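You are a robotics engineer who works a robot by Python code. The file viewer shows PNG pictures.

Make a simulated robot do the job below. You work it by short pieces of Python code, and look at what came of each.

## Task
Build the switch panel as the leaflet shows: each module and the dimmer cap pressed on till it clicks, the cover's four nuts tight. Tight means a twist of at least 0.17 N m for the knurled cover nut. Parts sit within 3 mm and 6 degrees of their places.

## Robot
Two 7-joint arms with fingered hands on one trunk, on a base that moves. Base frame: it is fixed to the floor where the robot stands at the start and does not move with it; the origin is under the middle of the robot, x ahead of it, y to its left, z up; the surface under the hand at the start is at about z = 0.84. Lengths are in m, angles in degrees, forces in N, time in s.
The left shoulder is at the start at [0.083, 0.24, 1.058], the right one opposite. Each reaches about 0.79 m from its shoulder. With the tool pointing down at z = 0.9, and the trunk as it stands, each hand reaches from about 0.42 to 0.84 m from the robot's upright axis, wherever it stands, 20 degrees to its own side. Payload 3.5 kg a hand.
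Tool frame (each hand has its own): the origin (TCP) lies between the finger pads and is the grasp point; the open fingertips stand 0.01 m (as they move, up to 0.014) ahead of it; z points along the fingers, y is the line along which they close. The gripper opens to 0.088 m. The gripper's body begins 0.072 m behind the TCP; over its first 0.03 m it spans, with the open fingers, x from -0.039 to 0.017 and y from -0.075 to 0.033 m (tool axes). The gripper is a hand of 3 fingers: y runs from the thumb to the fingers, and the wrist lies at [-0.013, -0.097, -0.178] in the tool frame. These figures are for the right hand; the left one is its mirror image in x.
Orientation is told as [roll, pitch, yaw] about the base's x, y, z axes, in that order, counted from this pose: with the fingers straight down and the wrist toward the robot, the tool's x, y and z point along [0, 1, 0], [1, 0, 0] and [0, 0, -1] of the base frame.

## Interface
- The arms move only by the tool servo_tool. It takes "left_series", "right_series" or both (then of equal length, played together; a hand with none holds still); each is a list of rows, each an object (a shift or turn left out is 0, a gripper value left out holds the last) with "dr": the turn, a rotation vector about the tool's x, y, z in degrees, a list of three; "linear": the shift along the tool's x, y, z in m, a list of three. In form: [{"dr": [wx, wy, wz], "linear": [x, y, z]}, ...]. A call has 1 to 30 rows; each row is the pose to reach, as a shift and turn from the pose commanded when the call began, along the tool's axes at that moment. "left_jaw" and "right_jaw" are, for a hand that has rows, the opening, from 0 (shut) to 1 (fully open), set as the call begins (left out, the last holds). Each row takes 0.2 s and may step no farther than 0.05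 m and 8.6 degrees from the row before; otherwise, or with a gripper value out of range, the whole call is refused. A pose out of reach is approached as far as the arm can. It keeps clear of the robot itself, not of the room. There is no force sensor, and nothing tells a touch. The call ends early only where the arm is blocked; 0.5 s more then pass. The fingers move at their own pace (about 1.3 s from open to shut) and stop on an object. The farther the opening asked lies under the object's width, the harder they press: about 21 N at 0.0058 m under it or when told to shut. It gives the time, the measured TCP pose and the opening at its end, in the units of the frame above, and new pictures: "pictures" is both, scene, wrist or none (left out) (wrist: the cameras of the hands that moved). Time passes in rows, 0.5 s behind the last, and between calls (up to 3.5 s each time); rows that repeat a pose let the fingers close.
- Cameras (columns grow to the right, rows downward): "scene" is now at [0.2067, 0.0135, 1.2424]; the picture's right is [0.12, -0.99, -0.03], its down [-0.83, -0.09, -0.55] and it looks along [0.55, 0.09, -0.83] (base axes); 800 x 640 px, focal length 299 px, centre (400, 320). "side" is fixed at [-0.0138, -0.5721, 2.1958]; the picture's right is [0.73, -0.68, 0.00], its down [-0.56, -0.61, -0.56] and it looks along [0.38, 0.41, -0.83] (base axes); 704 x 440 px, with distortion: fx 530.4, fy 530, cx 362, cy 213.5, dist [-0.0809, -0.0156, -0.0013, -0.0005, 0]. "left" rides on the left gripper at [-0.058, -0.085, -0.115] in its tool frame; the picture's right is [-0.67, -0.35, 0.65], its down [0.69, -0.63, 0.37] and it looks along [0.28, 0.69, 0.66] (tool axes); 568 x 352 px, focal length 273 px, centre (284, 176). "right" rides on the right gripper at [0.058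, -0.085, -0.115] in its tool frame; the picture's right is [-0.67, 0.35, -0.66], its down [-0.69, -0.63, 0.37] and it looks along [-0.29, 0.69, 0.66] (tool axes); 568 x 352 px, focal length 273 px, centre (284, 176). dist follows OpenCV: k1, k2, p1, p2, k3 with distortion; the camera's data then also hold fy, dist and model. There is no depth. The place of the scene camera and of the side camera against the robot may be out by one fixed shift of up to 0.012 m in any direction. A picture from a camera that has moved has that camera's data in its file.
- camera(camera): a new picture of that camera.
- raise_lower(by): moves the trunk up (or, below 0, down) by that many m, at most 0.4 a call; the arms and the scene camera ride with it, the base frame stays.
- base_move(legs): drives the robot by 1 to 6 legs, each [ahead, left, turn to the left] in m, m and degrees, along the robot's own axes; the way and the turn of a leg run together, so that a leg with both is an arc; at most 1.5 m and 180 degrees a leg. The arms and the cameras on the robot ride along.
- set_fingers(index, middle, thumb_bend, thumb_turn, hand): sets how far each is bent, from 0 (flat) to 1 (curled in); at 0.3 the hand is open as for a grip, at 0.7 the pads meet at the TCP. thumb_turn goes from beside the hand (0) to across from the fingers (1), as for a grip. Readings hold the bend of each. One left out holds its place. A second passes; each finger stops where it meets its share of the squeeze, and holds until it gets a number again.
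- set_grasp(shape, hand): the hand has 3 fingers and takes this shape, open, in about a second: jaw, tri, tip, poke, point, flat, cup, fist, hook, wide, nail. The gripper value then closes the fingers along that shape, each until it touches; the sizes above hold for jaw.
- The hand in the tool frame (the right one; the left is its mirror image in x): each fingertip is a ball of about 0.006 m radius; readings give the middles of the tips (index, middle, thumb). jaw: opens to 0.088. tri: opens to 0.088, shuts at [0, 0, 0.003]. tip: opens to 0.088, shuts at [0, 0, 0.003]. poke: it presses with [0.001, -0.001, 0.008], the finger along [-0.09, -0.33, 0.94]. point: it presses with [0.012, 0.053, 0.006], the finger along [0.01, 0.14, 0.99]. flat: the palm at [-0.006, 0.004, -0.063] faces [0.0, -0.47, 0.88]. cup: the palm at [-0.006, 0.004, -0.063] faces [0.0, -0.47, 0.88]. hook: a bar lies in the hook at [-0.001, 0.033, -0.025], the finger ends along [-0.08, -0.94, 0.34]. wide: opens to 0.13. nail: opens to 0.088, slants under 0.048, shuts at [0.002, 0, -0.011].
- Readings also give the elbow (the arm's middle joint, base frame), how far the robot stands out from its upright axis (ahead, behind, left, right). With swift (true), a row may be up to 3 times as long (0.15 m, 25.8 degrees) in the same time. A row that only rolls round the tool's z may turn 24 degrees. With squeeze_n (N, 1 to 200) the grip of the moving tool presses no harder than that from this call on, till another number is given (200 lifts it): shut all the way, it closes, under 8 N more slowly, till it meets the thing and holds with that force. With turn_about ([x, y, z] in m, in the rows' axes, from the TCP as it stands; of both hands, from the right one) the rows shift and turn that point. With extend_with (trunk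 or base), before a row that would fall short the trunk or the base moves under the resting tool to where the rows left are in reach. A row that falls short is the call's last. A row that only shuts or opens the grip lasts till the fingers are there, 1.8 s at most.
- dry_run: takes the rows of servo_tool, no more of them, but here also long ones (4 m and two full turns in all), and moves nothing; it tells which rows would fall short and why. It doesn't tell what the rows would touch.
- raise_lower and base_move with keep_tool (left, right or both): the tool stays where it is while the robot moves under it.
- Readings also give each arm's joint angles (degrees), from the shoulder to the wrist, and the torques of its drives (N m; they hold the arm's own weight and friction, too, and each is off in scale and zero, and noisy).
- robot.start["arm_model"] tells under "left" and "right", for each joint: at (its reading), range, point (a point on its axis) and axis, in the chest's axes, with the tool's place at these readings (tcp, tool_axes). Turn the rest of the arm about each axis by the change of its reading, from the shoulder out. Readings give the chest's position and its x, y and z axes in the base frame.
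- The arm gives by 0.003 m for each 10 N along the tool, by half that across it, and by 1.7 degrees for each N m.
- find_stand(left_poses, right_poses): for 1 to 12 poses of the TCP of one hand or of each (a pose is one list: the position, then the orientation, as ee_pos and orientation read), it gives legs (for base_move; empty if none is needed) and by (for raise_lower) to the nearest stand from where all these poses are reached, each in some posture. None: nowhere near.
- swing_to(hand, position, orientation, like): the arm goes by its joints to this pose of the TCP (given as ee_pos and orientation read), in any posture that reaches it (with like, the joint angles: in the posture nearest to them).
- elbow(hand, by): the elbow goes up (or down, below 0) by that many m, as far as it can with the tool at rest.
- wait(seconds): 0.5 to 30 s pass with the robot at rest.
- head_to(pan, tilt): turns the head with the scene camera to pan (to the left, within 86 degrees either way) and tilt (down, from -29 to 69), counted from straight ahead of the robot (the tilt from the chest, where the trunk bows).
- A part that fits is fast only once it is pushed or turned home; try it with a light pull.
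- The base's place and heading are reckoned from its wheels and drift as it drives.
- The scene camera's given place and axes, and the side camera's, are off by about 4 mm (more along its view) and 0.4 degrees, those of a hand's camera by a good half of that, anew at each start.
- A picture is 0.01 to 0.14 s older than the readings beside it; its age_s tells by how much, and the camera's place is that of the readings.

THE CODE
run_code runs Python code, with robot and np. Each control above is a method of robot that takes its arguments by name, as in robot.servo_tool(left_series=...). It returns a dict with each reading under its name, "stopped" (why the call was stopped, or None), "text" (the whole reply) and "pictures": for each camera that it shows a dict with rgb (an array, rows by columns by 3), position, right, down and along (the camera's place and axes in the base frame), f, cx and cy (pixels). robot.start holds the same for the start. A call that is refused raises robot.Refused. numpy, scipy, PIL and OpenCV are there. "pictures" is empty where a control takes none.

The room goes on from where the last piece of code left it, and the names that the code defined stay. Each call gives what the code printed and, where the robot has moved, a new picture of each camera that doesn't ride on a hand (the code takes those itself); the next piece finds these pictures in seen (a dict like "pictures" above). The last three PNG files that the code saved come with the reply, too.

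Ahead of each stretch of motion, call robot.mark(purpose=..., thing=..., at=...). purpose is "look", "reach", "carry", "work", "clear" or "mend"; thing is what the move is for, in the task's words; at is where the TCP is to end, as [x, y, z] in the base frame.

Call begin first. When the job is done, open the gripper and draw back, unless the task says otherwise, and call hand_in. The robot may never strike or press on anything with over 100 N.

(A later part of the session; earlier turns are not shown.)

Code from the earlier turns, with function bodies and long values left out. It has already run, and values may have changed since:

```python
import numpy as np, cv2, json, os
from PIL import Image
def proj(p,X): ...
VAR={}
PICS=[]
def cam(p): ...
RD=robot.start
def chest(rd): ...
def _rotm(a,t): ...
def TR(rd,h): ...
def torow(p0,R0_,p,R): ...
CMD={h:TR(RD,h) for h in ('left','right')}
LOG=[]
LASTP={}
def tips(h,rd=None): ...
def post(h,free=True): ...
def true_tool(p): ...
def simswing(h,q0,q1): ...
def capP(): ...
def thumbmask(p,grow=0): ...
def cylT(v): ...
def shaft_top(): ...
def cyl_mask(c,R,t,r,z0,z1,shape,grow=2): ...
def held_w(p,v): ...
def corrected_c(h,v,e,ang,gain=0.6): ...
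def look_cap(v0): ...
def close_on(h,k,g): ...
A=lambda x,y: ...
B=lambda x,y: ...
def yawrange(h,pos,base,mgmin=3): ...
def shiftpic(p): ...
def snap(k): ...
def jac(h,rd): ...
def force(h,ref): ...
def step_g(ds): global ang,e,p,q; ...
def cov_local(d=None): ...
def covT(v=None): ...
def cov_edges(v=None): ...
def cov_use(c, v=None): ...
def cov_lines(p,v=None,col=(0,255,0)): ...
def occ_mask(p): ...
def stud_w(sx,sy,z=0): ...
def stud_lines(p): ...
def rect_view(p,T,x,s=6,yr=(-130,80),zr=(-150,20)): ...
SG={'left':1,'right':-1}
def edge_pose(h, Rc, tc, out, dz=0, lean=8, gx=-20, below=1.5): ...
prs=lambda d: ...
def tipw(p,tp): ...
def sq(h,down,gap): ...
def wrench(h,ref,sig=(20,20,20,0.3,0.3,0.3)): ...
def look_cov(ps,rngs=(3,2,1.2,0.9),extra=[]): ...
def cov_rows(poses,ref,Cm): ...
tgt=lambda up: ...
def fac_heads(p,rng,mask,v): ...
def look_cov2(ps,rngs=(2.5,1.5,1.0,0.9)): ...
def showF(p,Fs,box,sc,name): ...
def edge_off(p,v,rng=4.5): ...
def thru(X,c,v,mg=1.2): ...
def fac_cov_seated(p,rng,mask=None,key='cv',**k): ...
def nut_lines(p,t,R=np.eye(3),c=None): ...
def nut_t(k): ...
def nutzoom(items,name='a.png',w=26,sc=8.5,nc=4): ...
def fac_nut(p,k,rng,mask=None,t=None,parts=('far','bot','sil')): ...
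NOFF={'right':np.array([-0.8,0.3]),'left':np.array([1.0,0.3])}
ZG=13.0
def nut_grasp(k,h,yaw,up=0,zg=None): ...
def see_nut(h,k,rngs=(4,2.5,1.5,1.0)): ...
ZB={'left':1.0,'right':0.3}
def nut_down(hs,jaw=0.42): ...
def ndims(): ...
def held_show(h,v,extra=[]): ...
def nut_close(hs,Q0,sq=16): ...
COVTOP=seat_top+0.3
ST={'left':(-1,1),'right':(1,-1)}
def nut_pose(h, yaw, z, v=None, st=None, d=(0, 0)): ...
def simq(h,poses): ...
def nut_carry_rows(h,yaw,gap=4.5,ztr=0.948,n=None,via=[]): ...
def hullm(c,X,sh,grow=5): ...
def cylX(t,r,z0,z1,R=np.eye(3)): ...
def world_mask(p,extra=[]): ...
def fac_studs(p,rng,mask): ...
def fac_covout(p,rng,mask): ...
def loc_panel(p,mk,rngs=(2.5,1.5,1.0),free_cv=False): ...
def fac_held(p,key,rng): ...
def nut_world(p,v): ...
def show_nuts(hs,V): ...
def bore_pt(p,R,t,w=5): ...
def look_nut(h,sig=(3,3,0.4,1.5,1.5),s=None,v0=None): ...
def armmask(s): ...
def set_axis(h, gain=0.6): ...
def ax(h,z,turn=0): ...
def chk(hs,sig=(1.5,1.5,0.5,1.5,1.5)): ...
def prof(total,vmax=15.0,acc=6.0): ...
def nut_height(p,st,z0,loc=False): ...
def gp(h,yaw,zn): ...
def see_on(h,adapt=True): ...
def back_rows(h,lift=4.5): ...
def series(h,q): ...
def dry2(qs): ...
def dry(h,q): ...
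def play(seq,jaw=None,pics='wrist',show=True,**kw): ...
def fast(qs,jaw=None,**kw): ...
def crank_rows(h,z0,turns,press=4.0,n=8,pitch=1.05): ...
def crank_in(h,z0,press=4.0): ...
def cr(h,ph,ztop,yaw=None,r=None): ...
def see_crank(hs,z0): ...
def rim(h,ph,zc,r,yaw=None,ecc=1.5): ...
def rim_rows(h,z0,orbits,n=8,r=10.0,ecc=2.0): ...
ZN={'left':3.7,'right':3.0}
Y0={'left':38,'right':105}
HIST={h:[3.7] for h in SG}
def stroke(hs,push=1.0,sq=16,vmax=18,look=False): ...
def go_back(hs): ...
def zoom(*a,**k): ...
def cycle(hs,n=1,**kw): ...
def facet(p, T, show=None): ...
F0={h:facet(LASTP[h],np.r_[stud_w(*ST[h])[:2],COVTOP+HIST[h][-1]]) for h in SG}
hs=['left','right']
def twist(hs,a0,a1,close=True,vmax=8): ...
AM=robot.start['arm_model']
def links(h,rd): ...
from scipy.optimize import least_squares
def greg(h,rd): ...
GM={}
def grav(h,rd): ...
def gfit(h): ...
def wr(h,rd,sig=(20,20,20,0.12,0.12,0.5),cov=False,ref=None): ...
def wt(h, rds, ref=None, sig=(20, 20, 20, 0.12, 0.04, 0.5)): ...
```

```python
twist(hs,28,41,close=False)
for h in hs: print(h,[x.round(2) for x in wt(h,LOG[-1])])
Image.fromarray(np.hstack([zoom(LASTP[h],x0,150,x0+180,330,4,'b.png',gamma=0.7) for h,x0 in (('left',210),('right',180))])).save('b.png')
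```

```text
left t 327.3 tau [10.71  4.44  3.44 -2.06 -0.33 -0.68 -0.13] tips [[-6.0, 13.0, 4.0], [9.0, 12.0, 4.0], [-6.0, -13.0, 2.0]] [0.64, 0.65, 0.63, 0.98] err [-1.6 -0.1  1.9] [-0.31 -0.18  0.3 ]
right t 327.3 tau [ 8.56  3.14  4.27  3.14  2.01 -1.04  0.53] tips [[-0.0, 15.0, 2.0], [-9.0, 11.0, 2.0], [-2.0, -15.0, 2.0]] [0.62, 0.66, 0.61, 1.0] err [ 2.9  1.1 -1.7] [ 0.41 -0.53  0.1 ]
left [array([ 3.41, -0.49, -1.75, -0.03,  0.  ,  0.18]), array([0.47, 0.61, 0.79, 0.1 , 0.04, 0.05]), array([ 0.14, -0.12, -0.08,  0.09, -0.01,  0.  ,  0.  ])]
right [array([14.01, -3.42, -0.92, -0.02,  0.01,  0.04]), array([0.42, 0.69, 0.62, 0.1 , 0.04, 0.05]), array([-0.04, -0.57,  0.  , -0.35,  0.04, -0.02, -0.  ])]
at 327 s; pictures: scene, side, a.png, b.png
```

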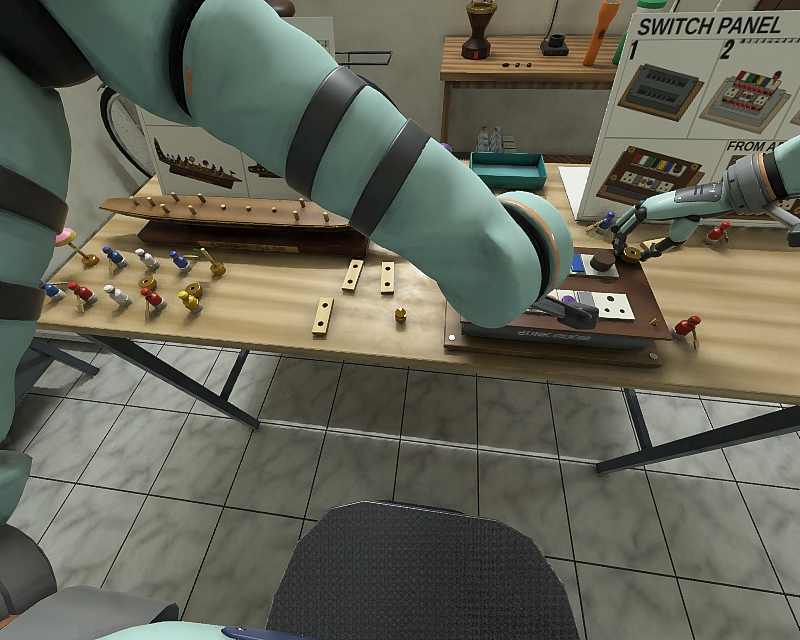

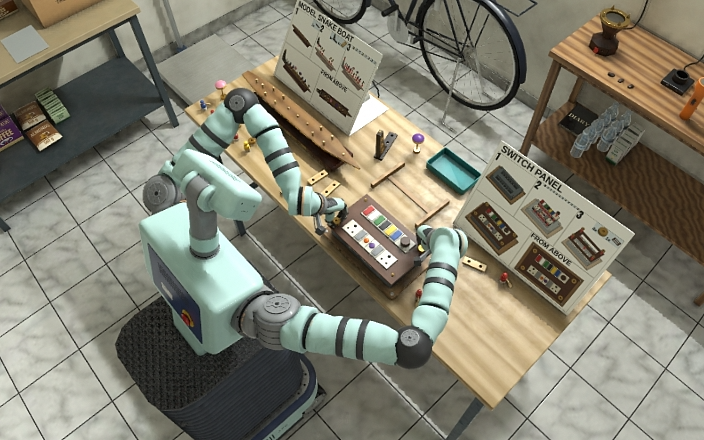

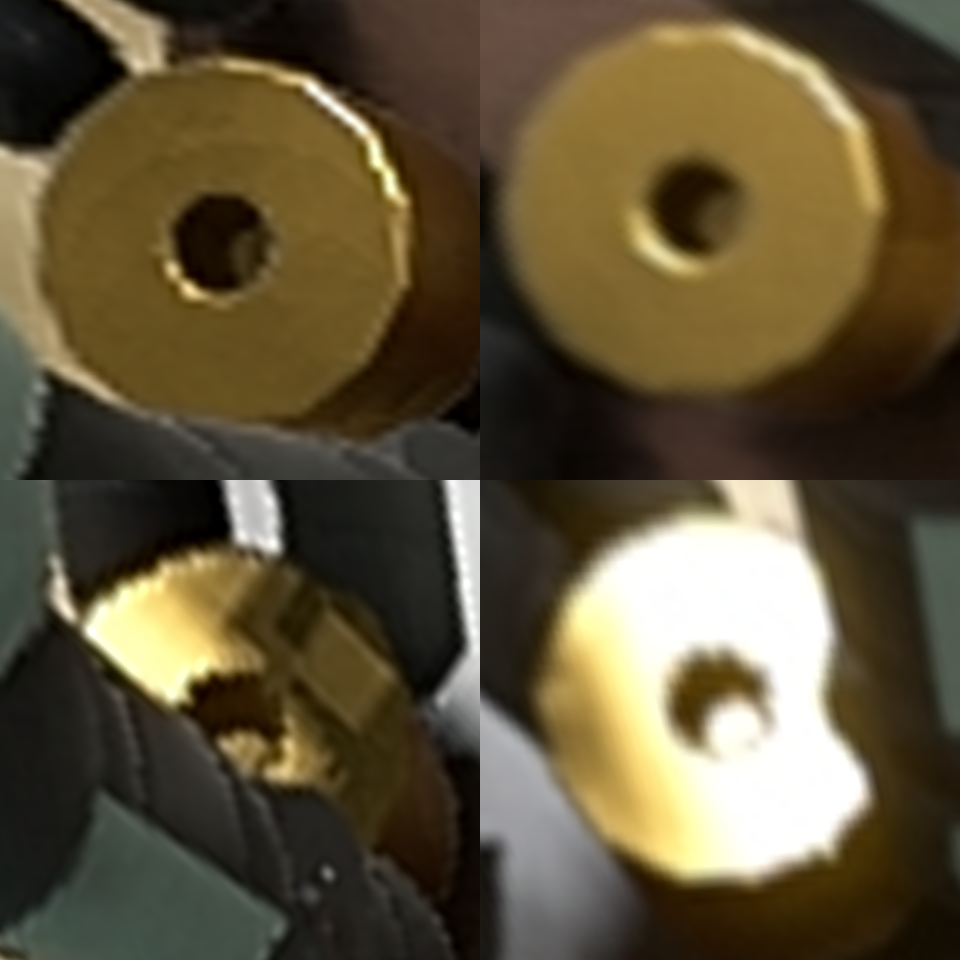

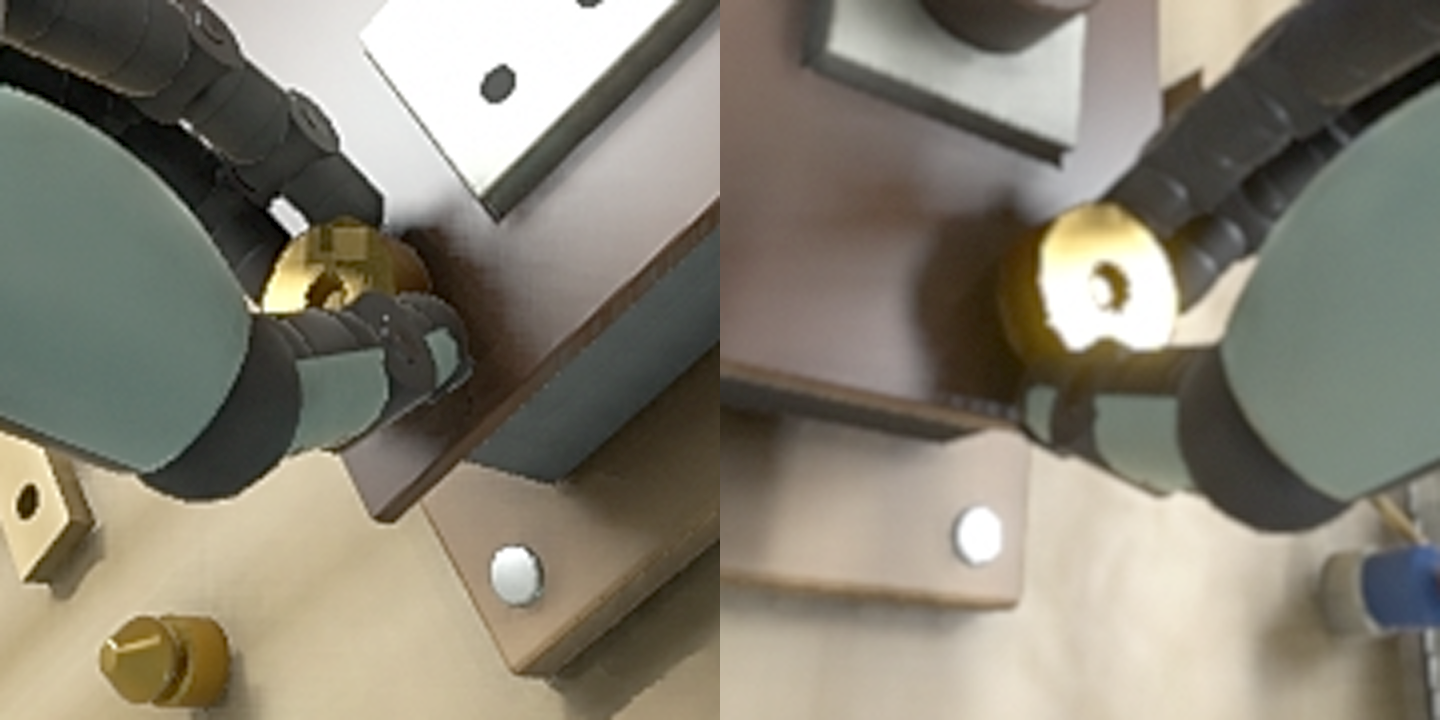

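```python
def gq(h,yaw,zn,d):
    p,R=gp(h,yaw,zn); return p+R@np.r_[d,0]/1000,R
h='left'; q=[gq(h,Y0[h]-a,ZN[h],[0,-d]) for a,d in ((41,2.5),(42,5),(45,6),(49,6),(52,6))]
robot.mark(purpose='work',thing='cover nut',at=list(q[-1][0]))
fast({'left':q,'right':[CMD['right']]},jaw={'left':0.0,'right':0.40},squeeze_n=200,show=False)
def rep(hs):
    ims=[];zs=[]
    for h in hs:
        p_,R_=TR(RD,h); p=post(h,False); R,t=true_tool(p); w,c,res=wt(h,LOG[-1])
        print(h,'t',RD['t'],'F',w[:3].round(1),'M',w[3:].round(2),'tips',tips(h).round(0).tolist(),RD[h+'_bend'],'nut in hand',(R.T@(np.r_[stud_w(*ST[h])[:2],COVTOP+HIST[h][-1]+9]-t)).round(1))
        ims.append(facet(p,np.r_[stud_w(*ST[h])[:2],COVTOP+HIST[h][-1]])); x0=210 if h=='left' else 180; zs.append(zoom(p,x0,150,x0+180,330,4,'b.png',gamma=0.7))
    Image.fromarray(np.vstack([np.hstack([F0[h] for h in hs]),np.hstack(ims)])).save('a.png'); Image.fromarray(np.hstack(zs)).save('b.png')
rep(hs)
```

```text
left t 328.8 F [ 6.  -8.5  0.5] M [ 0.03 -0.01  0.33] tips [[-6.0, 14.0, 3.0], [9.0, 15.0, 4.0], [-3.0, -12.0, 2.0]] [0.61, 0.61, 0.63, 1.0] nut in hand [ 3.7  1.7 -3.3]
right t 328.8 F [-0.1 -0.2 -0.2] M [0.04 0.01 0.02] tips [[5.0, 24.0, 3.0], [-9.0, 24.0, 3.0], [-0.0, -25.0, 3.0]] [0.54, 0.54, 0.54, 1.0] nut in hand [ 0.8  0.7 -2.1]
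at 329 s; pictures: scene, side, a.png, b.png
```

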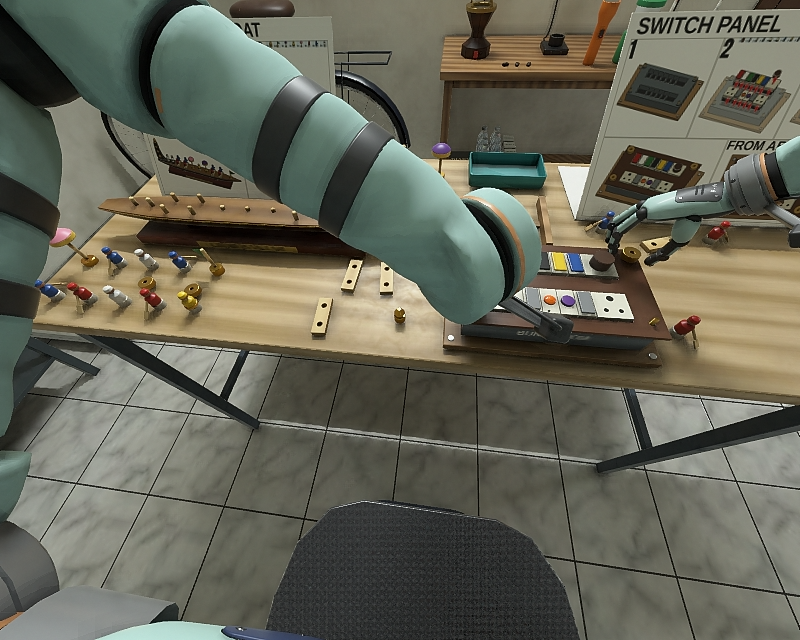

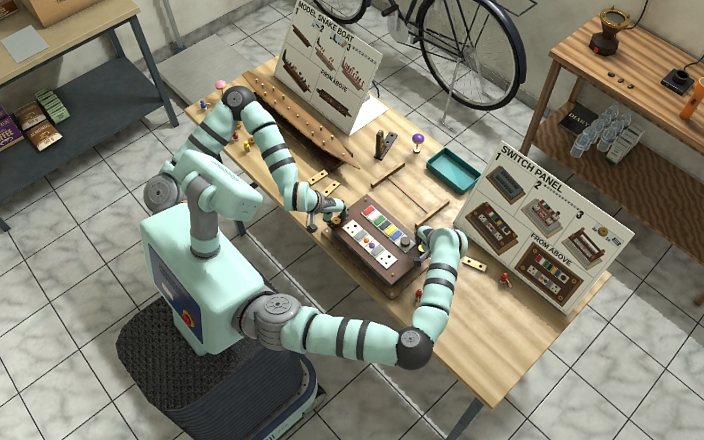

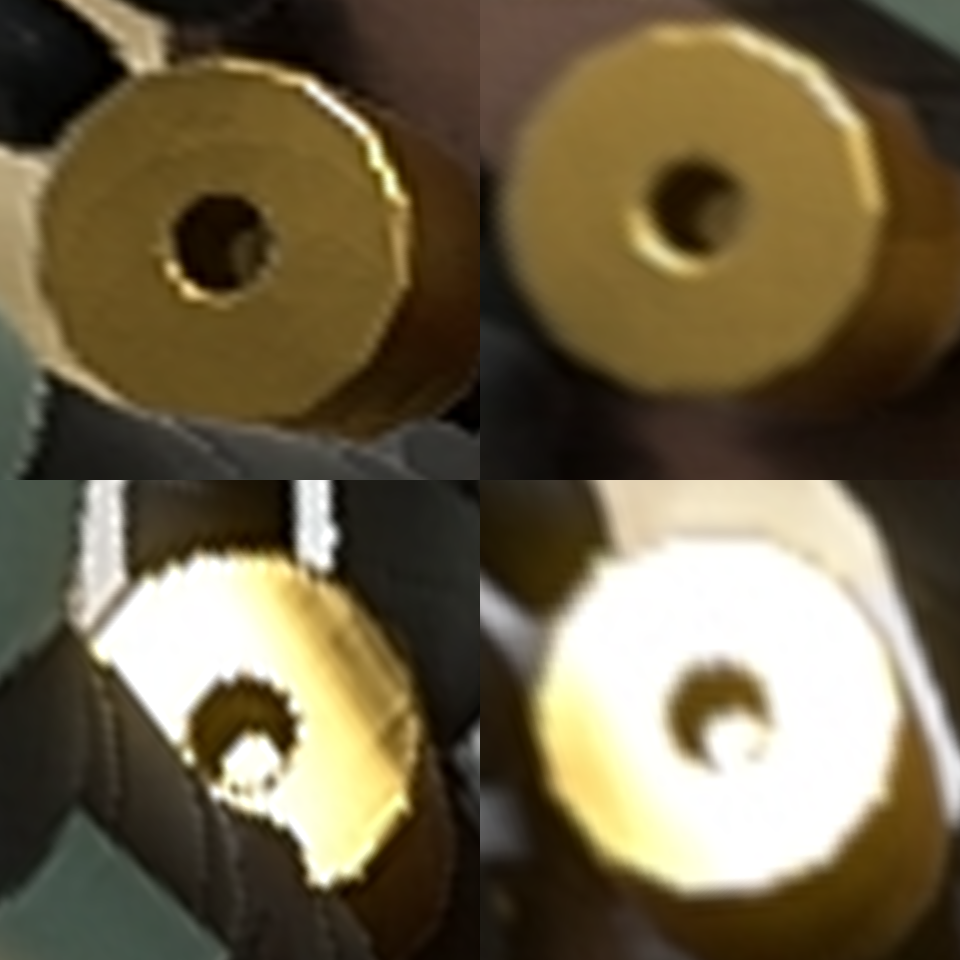

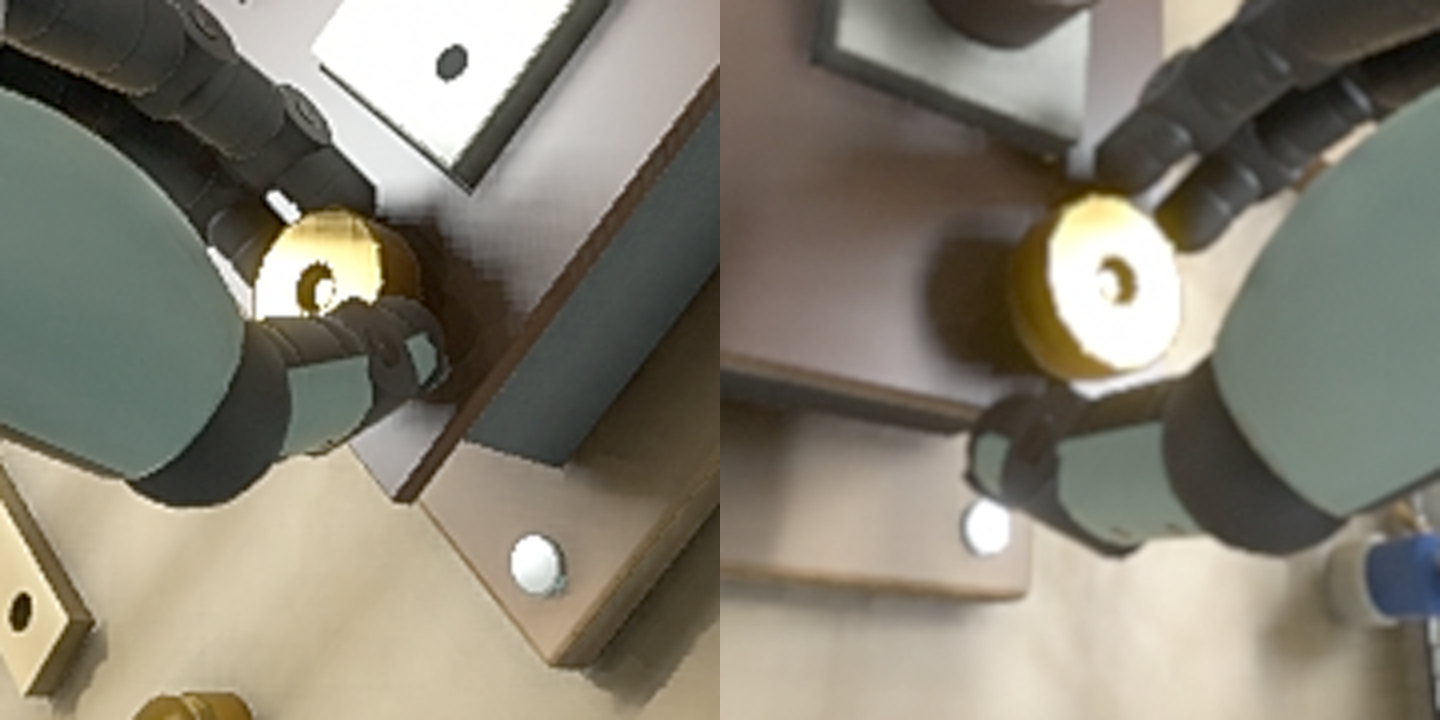

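```python
def final_rows(h,y,tot=26,lean=6):
    A=prof(tot,6,3); return [CMD[h]]+[gq(h,y-a,ZN[h],[0,-min(lean,2.0*(i+1))]) for i,a in enumerate(A)]
qr=final_rows('right',Y0['right']-41)
ql=[gq('left',Y0['left']-52,ZN['left'],[0,-d]) for d in (3,0)]
robot.mark(purpose='work',thing='cover nut',at=list(qr[-1][0]))
fast({'left':ql,'right':qr},jaw={'left':0.42,'right':0.0},squeeze_n=200,show=False); rep(hs)
```

```text
left t 330.6 F [ 0.3 -0.8 -1.2] M [-0.05 -0.01 -0.05] tips [[-5.0, 24.0, 3.0], [9.0, 25.0, 4.0], [-0.0, -26.0, 2.0]] [0.53, 0.53, 0.52, 1.0] nut in hand [-0.  -0.6 -2.8]
right t 330.6 F [-1.3 -1.1 -1.3] M [-0.06 -0.01 -0.05] tips [[6.0, 20.0, 4.0], [-9.0, 19.0, 2.0], [-1.0, -8.0, 3.0]] [0.57, 0.58, 0.67, 1.0] nut in hand [ 4.9 -0.3 -3.4]
at 331 s; pictures: scene, side, a.png, b.png
```

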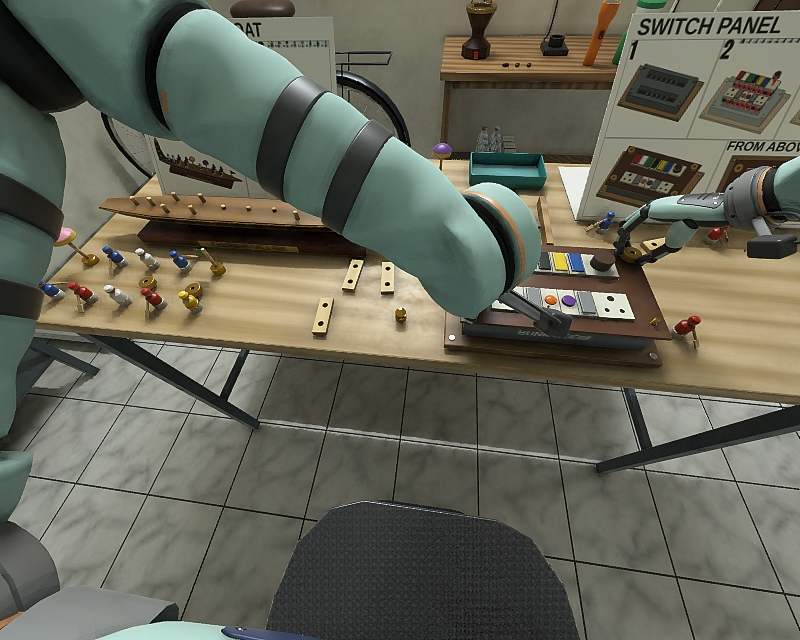

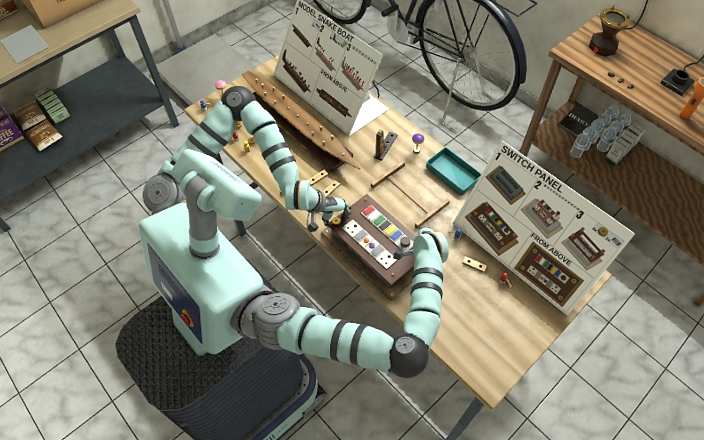

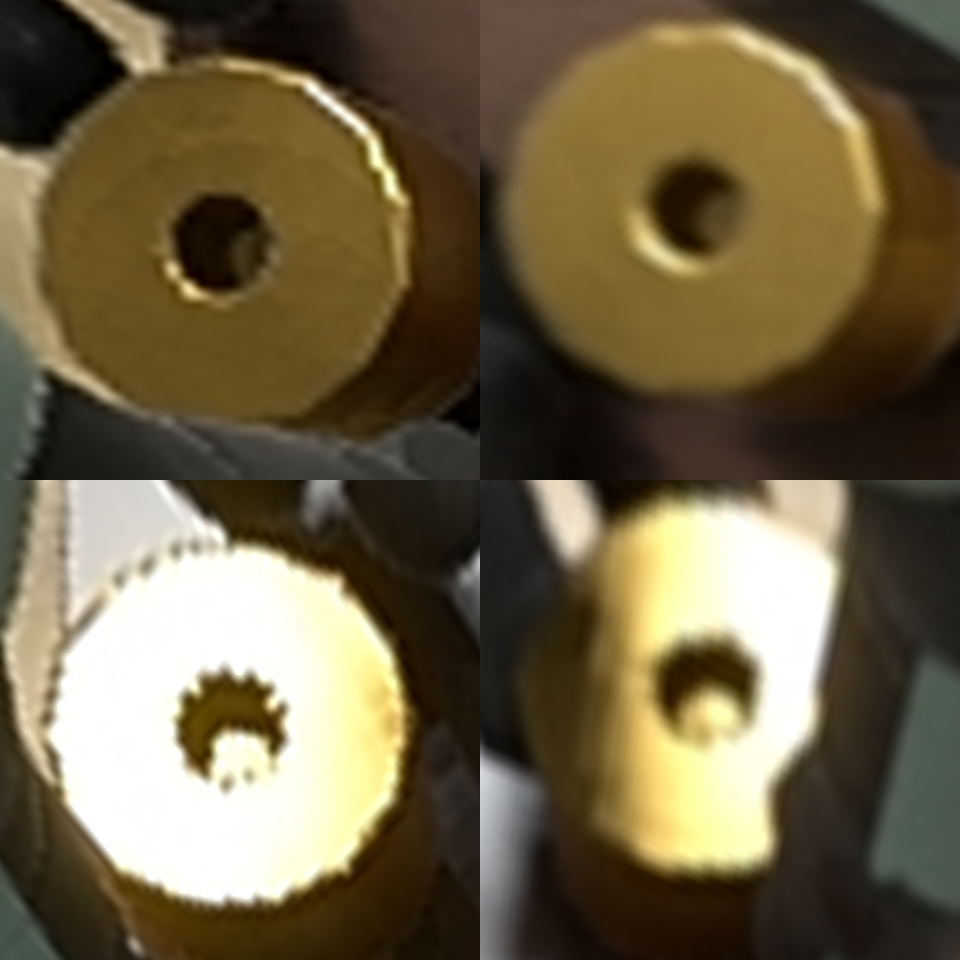

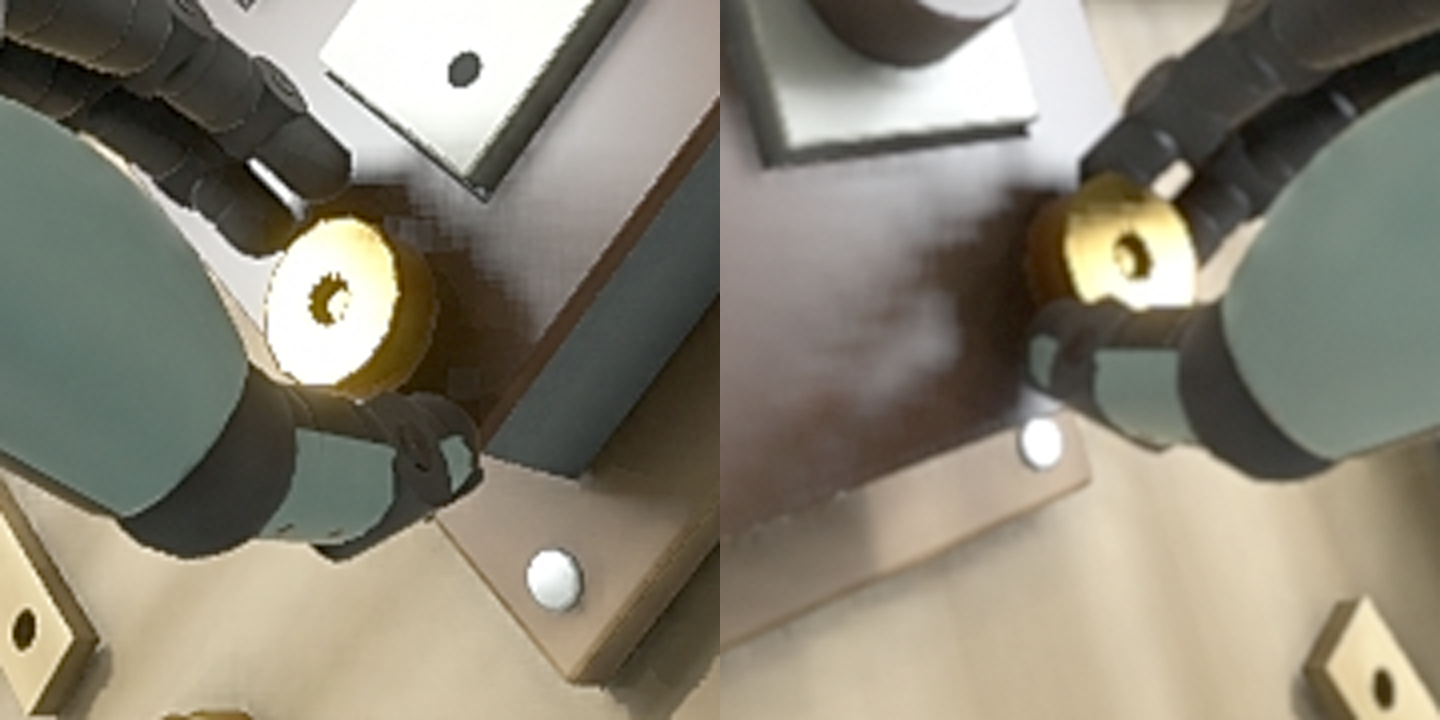

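```python
h='right'; y=Y0[h]-67
qr=[gq(h,y-a,ZN[h],[0,-min(11,6+2.0*(i+1))]) for i,a in enumerate(prof(22,6,3))]
robot.mark(purpose='work',thing='cover nut',at=list(qr[-1][0]))
fast({'right':qr},jaw={'right':0.0},squeeze_n=200,show=False); rep(['right'])
```

```text
right t 332.1 F [ -5.2 -10.5  -1.9] M [0.09 0.01 0.11] tips [[8.0, 18.0, 4.0], [-9.0, 24.0, 3.0], [2.0, -5.0, 1.0]] [0.57, 0.54, 0.65, 1.0] nut in hand [ 8.8 -3.3 -3. ]
at 332 s; pictures: scene, side, a.png, b.png
```

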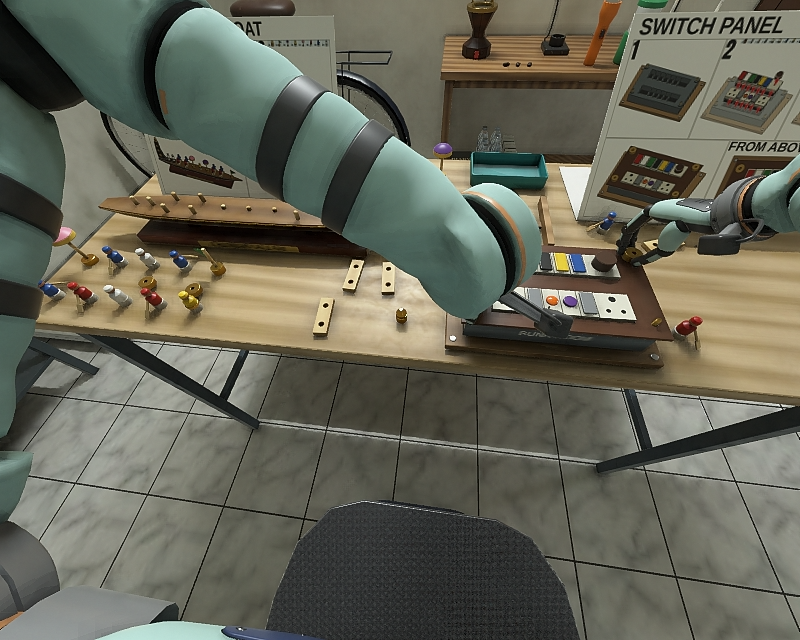

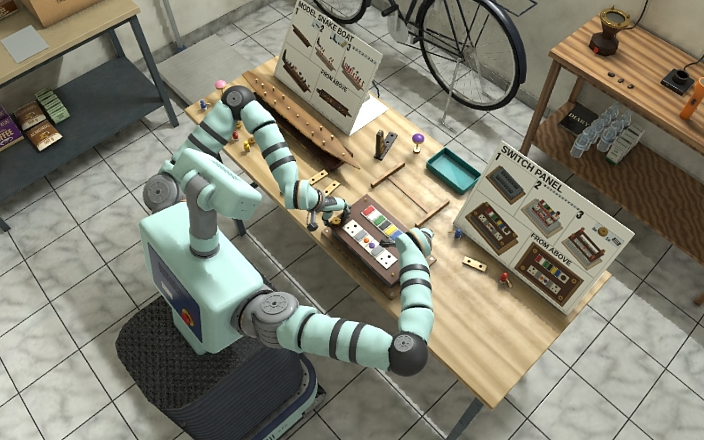

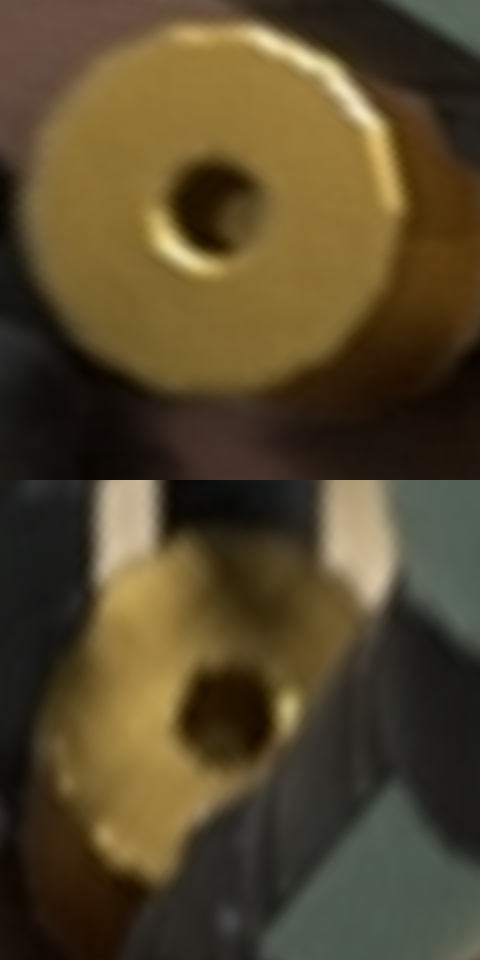

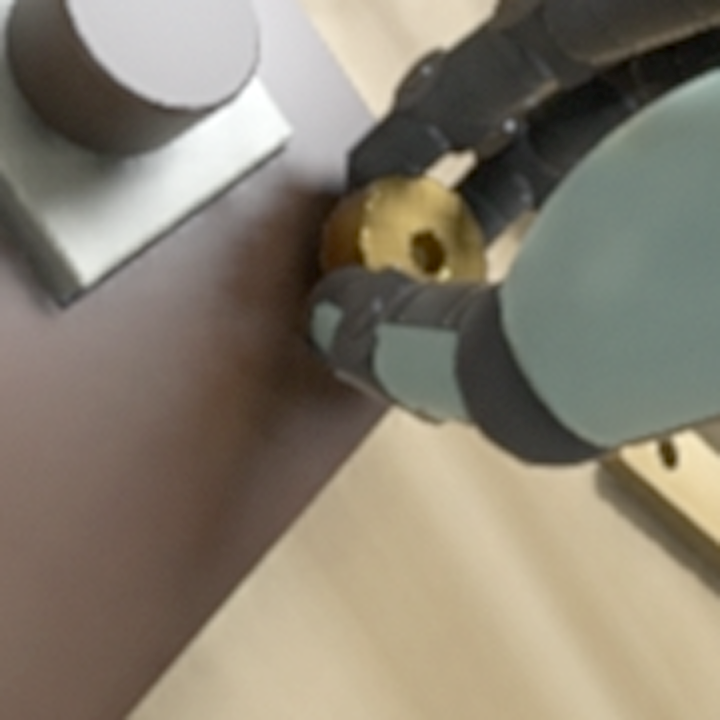

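```python
h='right'; y=Y0[h]-89
qr=[gq(h,y-a,ZN[h],[0,-11]) for i,a in enumerate(prof(17,6,3))]
fast({'right':qr},show=False); rep(['right'])
def nutM(h,l=None,p=None):
    p=p or LASTP[h]; w=wt(h,l or LOG[-1])[0]; R,t=true_tool(p); y,x,z=R.T@(np.r_[stud_w(*ST[h])[:2],COVTOP+11]-t); return round(w[5]-(x*w[1]-y*w[0])/1000,2)
print(nutM(h))
```

```text
right t 333.3 F [-10.1  -7.   -1.9] M [0.08 0.01 0.38] tips [[8.0, 18.0, 3.0], [-9.0, 24.0, 4.0], [-1.0, -6.0, 1.0]] [0.6, 0.53, 0.65, 1.0] nut in hand [ 9.7 -5.2 -3.2]
0.25
at 333 s; pictures: scene, side, a.png, b.png
```

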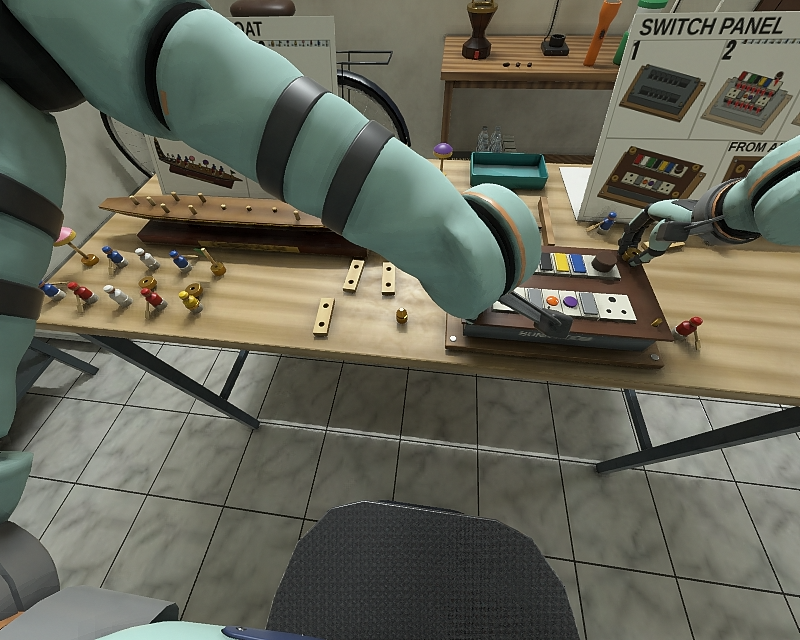

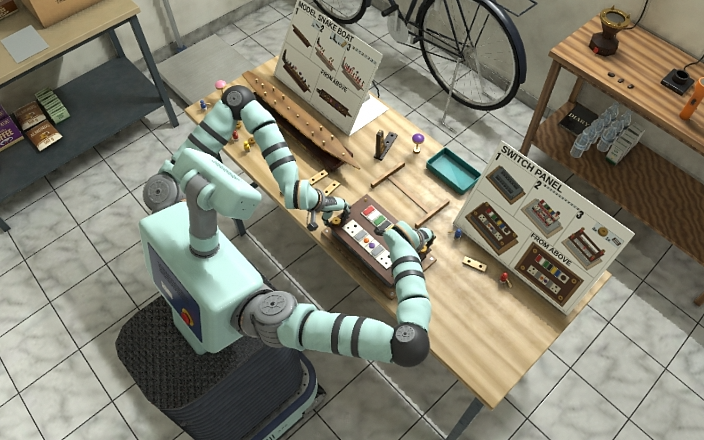

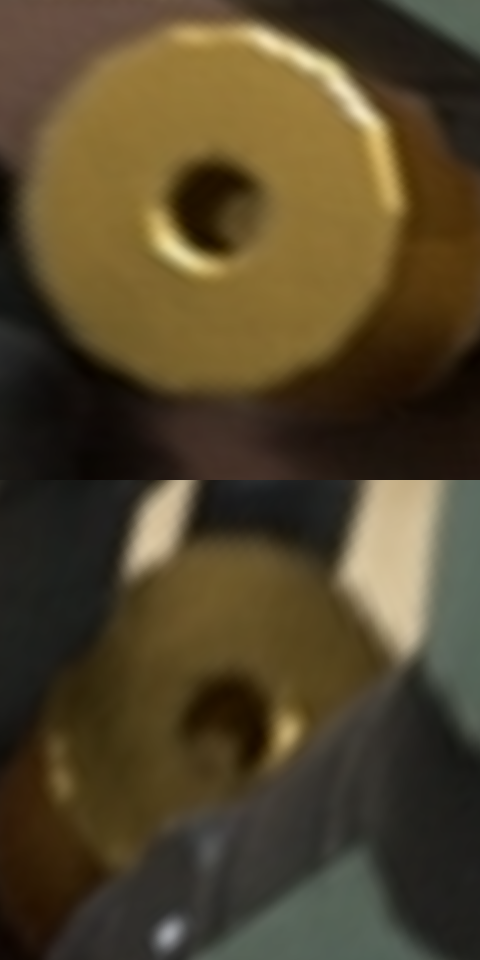

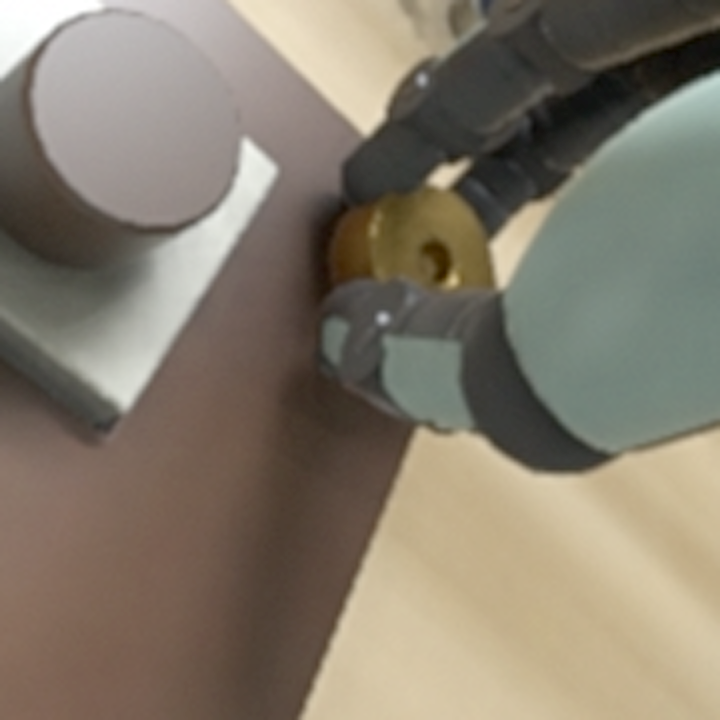

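```python
h='right'; y=Y0[h]-106
qr=[gq(h,y-a,ZN[h],[0,-11]) for i,a in enumerate(prof(10,5,3))]
fast({'right':qr},show=False); rep(['right']); print(nutM(h))
```

```text
right t 334.4 F [-18.1 -15.5  -3.9] M [-0.02  0.    0.36] tips [[6.0, 13.0, 2.0], [-9.0, 24.0, 4.0], [8.0, 10.0, -6.0]] [0.64, 0.54, 0.77, 0.99] nut in hand [ 8.5 -7.4 -3.3]
0.09
at 334 s; pictures: scene, side, a.png, b.png
```

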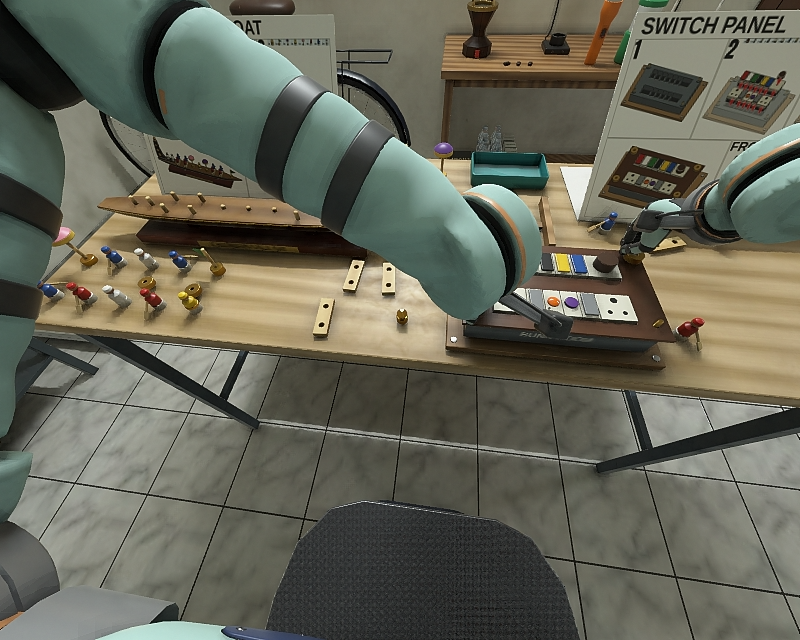

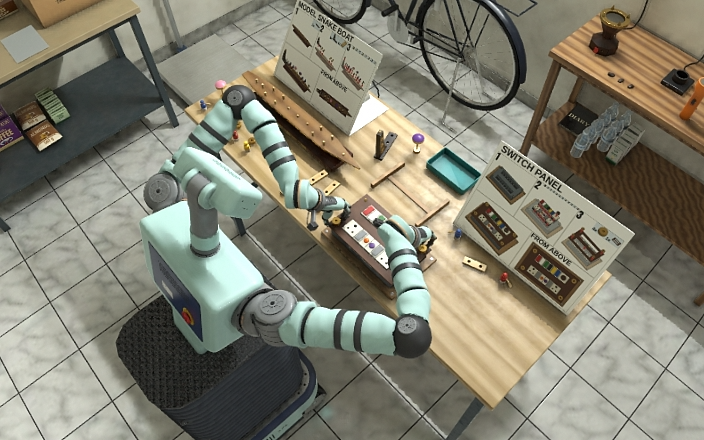

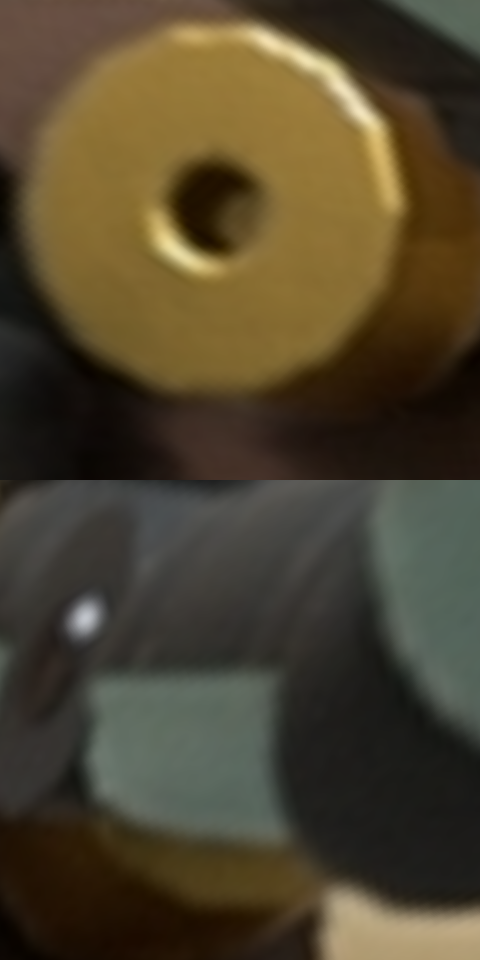

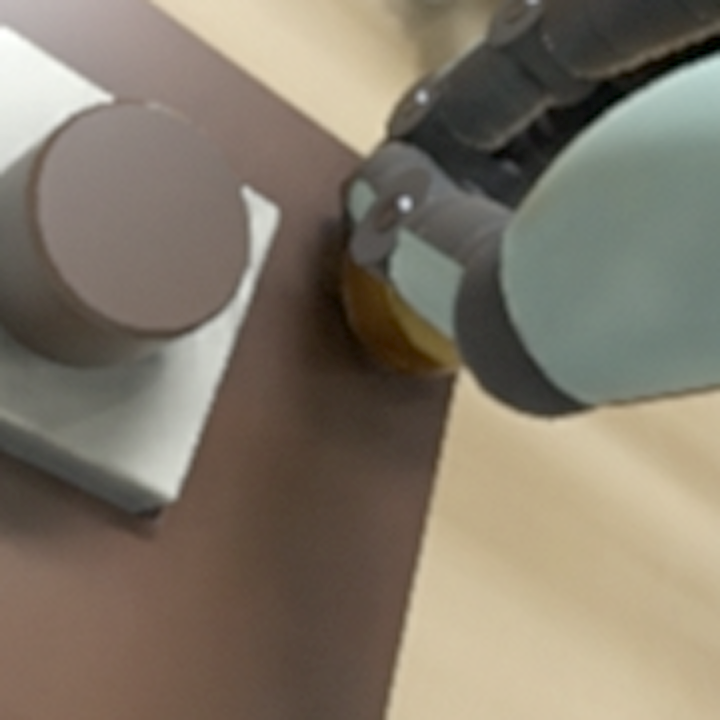

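```python
print(RD['robot x, y, heading'],RD['chest position'],RD['chest axes'])
print(VAR['nut2'],VAR['nut3'],nut_t('nut2'),nut_t('nut3'),NOFF,ZG,ZB)
s0=[p for p in PICS if p['_cam']=='scene'][-1] if isinstance(PICS,list) else None
s=LASTP['scene']; print(s['_rd']['t'])
FIG={'yellow':(492,545),'red':(493,614),'white':(492,678),'red2':(491,742),'blue':(577,611),'white2':(580,677),'blue2':(575,742),'flag':(577,546),'umb':(579,812)}
L=[]
for k,v in FIG.items(): L.append(proj(cam(s),np.array([[*v,840.6],[*v,880]])/1000))
for k in('nut2','nut3'): L+=nut_lines(s,nut_t(k))
zoom(s,60,220,260,340,7,'a.png',lines=L,gamma=0.8)
for k in('nut2','nut3'):
    for yaw in(-110,-95,-80,80,95):
        g=nut_grasp(k,'left',yaw); t=robot.dry_run(left_series=[torow(*CMD['left'],CMD['left'][0]+[0,0,0.06],CMD['left'][1]),torow(*CMD['left'],g[0]+[0,0,0.08],g[1]),torow(*CMD['left'],*g)])['text']; print(k,yaw,t[:200])
```

```text
[0.0435, 0.1398, -0.2] [0.0985, 0.1382, 1.0653] [[0.9679, -0.0016, -0.2514], [0.0012, 1.0, -0.0017], [0.2514, 0.0014, 0.9679]]
[524.4117 562.7246] [531.594  655.9069] [524.4117 562.7246 840.6218] [531.594  655.9069 840.6218] {'right': array([-0.8,  0.3]), 'left': array([1. , 0.3])} 13.0 {'left': 1.0, 'right': 0.3}
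323.9
nut2 -110 left hand would fall short: row 2, 3 (row 2: joint 5 at its end (1 is at the shoulder); short by 0.05 m and 11.0 degrees; another posture of the arm reaches the last pose; with extend_with the robot l
nut2 -95 left hand would fall short: row 2 (row 2: joint 5 at its end (1 is at the shoulder); short by 0.006 m and 1.0 degrees; another posture of the arm reaches the last pose; with extend_with the robot look
nut2 -80 every row is in reach
left fingertips at the last pose, as now bent (base frame): [[0.523, 0.538, 0.851], [0.537, 0.539, 0.85], [0.519, 0.587, 0.852]]
nut2 80 every row is in reach
left fingertips at the last pose, as now bent (base frame): [[0.535, 0.585, 0.851], [0.521, 0.588, 0.85], [0.521, 0.537, 0.852]]
nut2 95 every row is in reach
left fingertips at the last pose, as now bent (base frame): [[0.528, 0.586, 0.851], [0.514, 0.586, 0.85], [0.528, 0.537, 0.852]]
nut3 -110 left hand would fall short: row 2, 3 (row 2: joint 5 at its end (1 is at the shoulder); short by 0.099 m and 17.0 degrees; another posture of the arm reaches the last pose; with extend_with the robot 
nut3 -95 left hand would fall short: row 2, 3 (row 2: joint 5 at its end (1 is at the shoulder); short by 0.051 m and 8.0 degrees; another posture of the arm reaches the last pose; with extend_with the robot l
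nut3 -80 every row is in reach
left fingertips at the last pose, as now bent (base frame): [[0.53, 0.631, 0.851], [0.544, 0.632, 0.85], [0.526, 0.68, 0.852]]
nut3 80 every row is in reach
left fingertips at the last pose, as now bent (base frame): [[0.542, 0.678, 0.851], [0.528, 0.681, 0.85], [0.528, 0.63, 0.852]]
nut3 95 every row is in reach
left fingertips at the last pose, as now bent (base frame): [[0.536, 0.68, 0.851], [0.522, 0.679, 0.85], [0.535, 0.63, 0.852]]
at 334 s; pictures: scene, side, a.png
```

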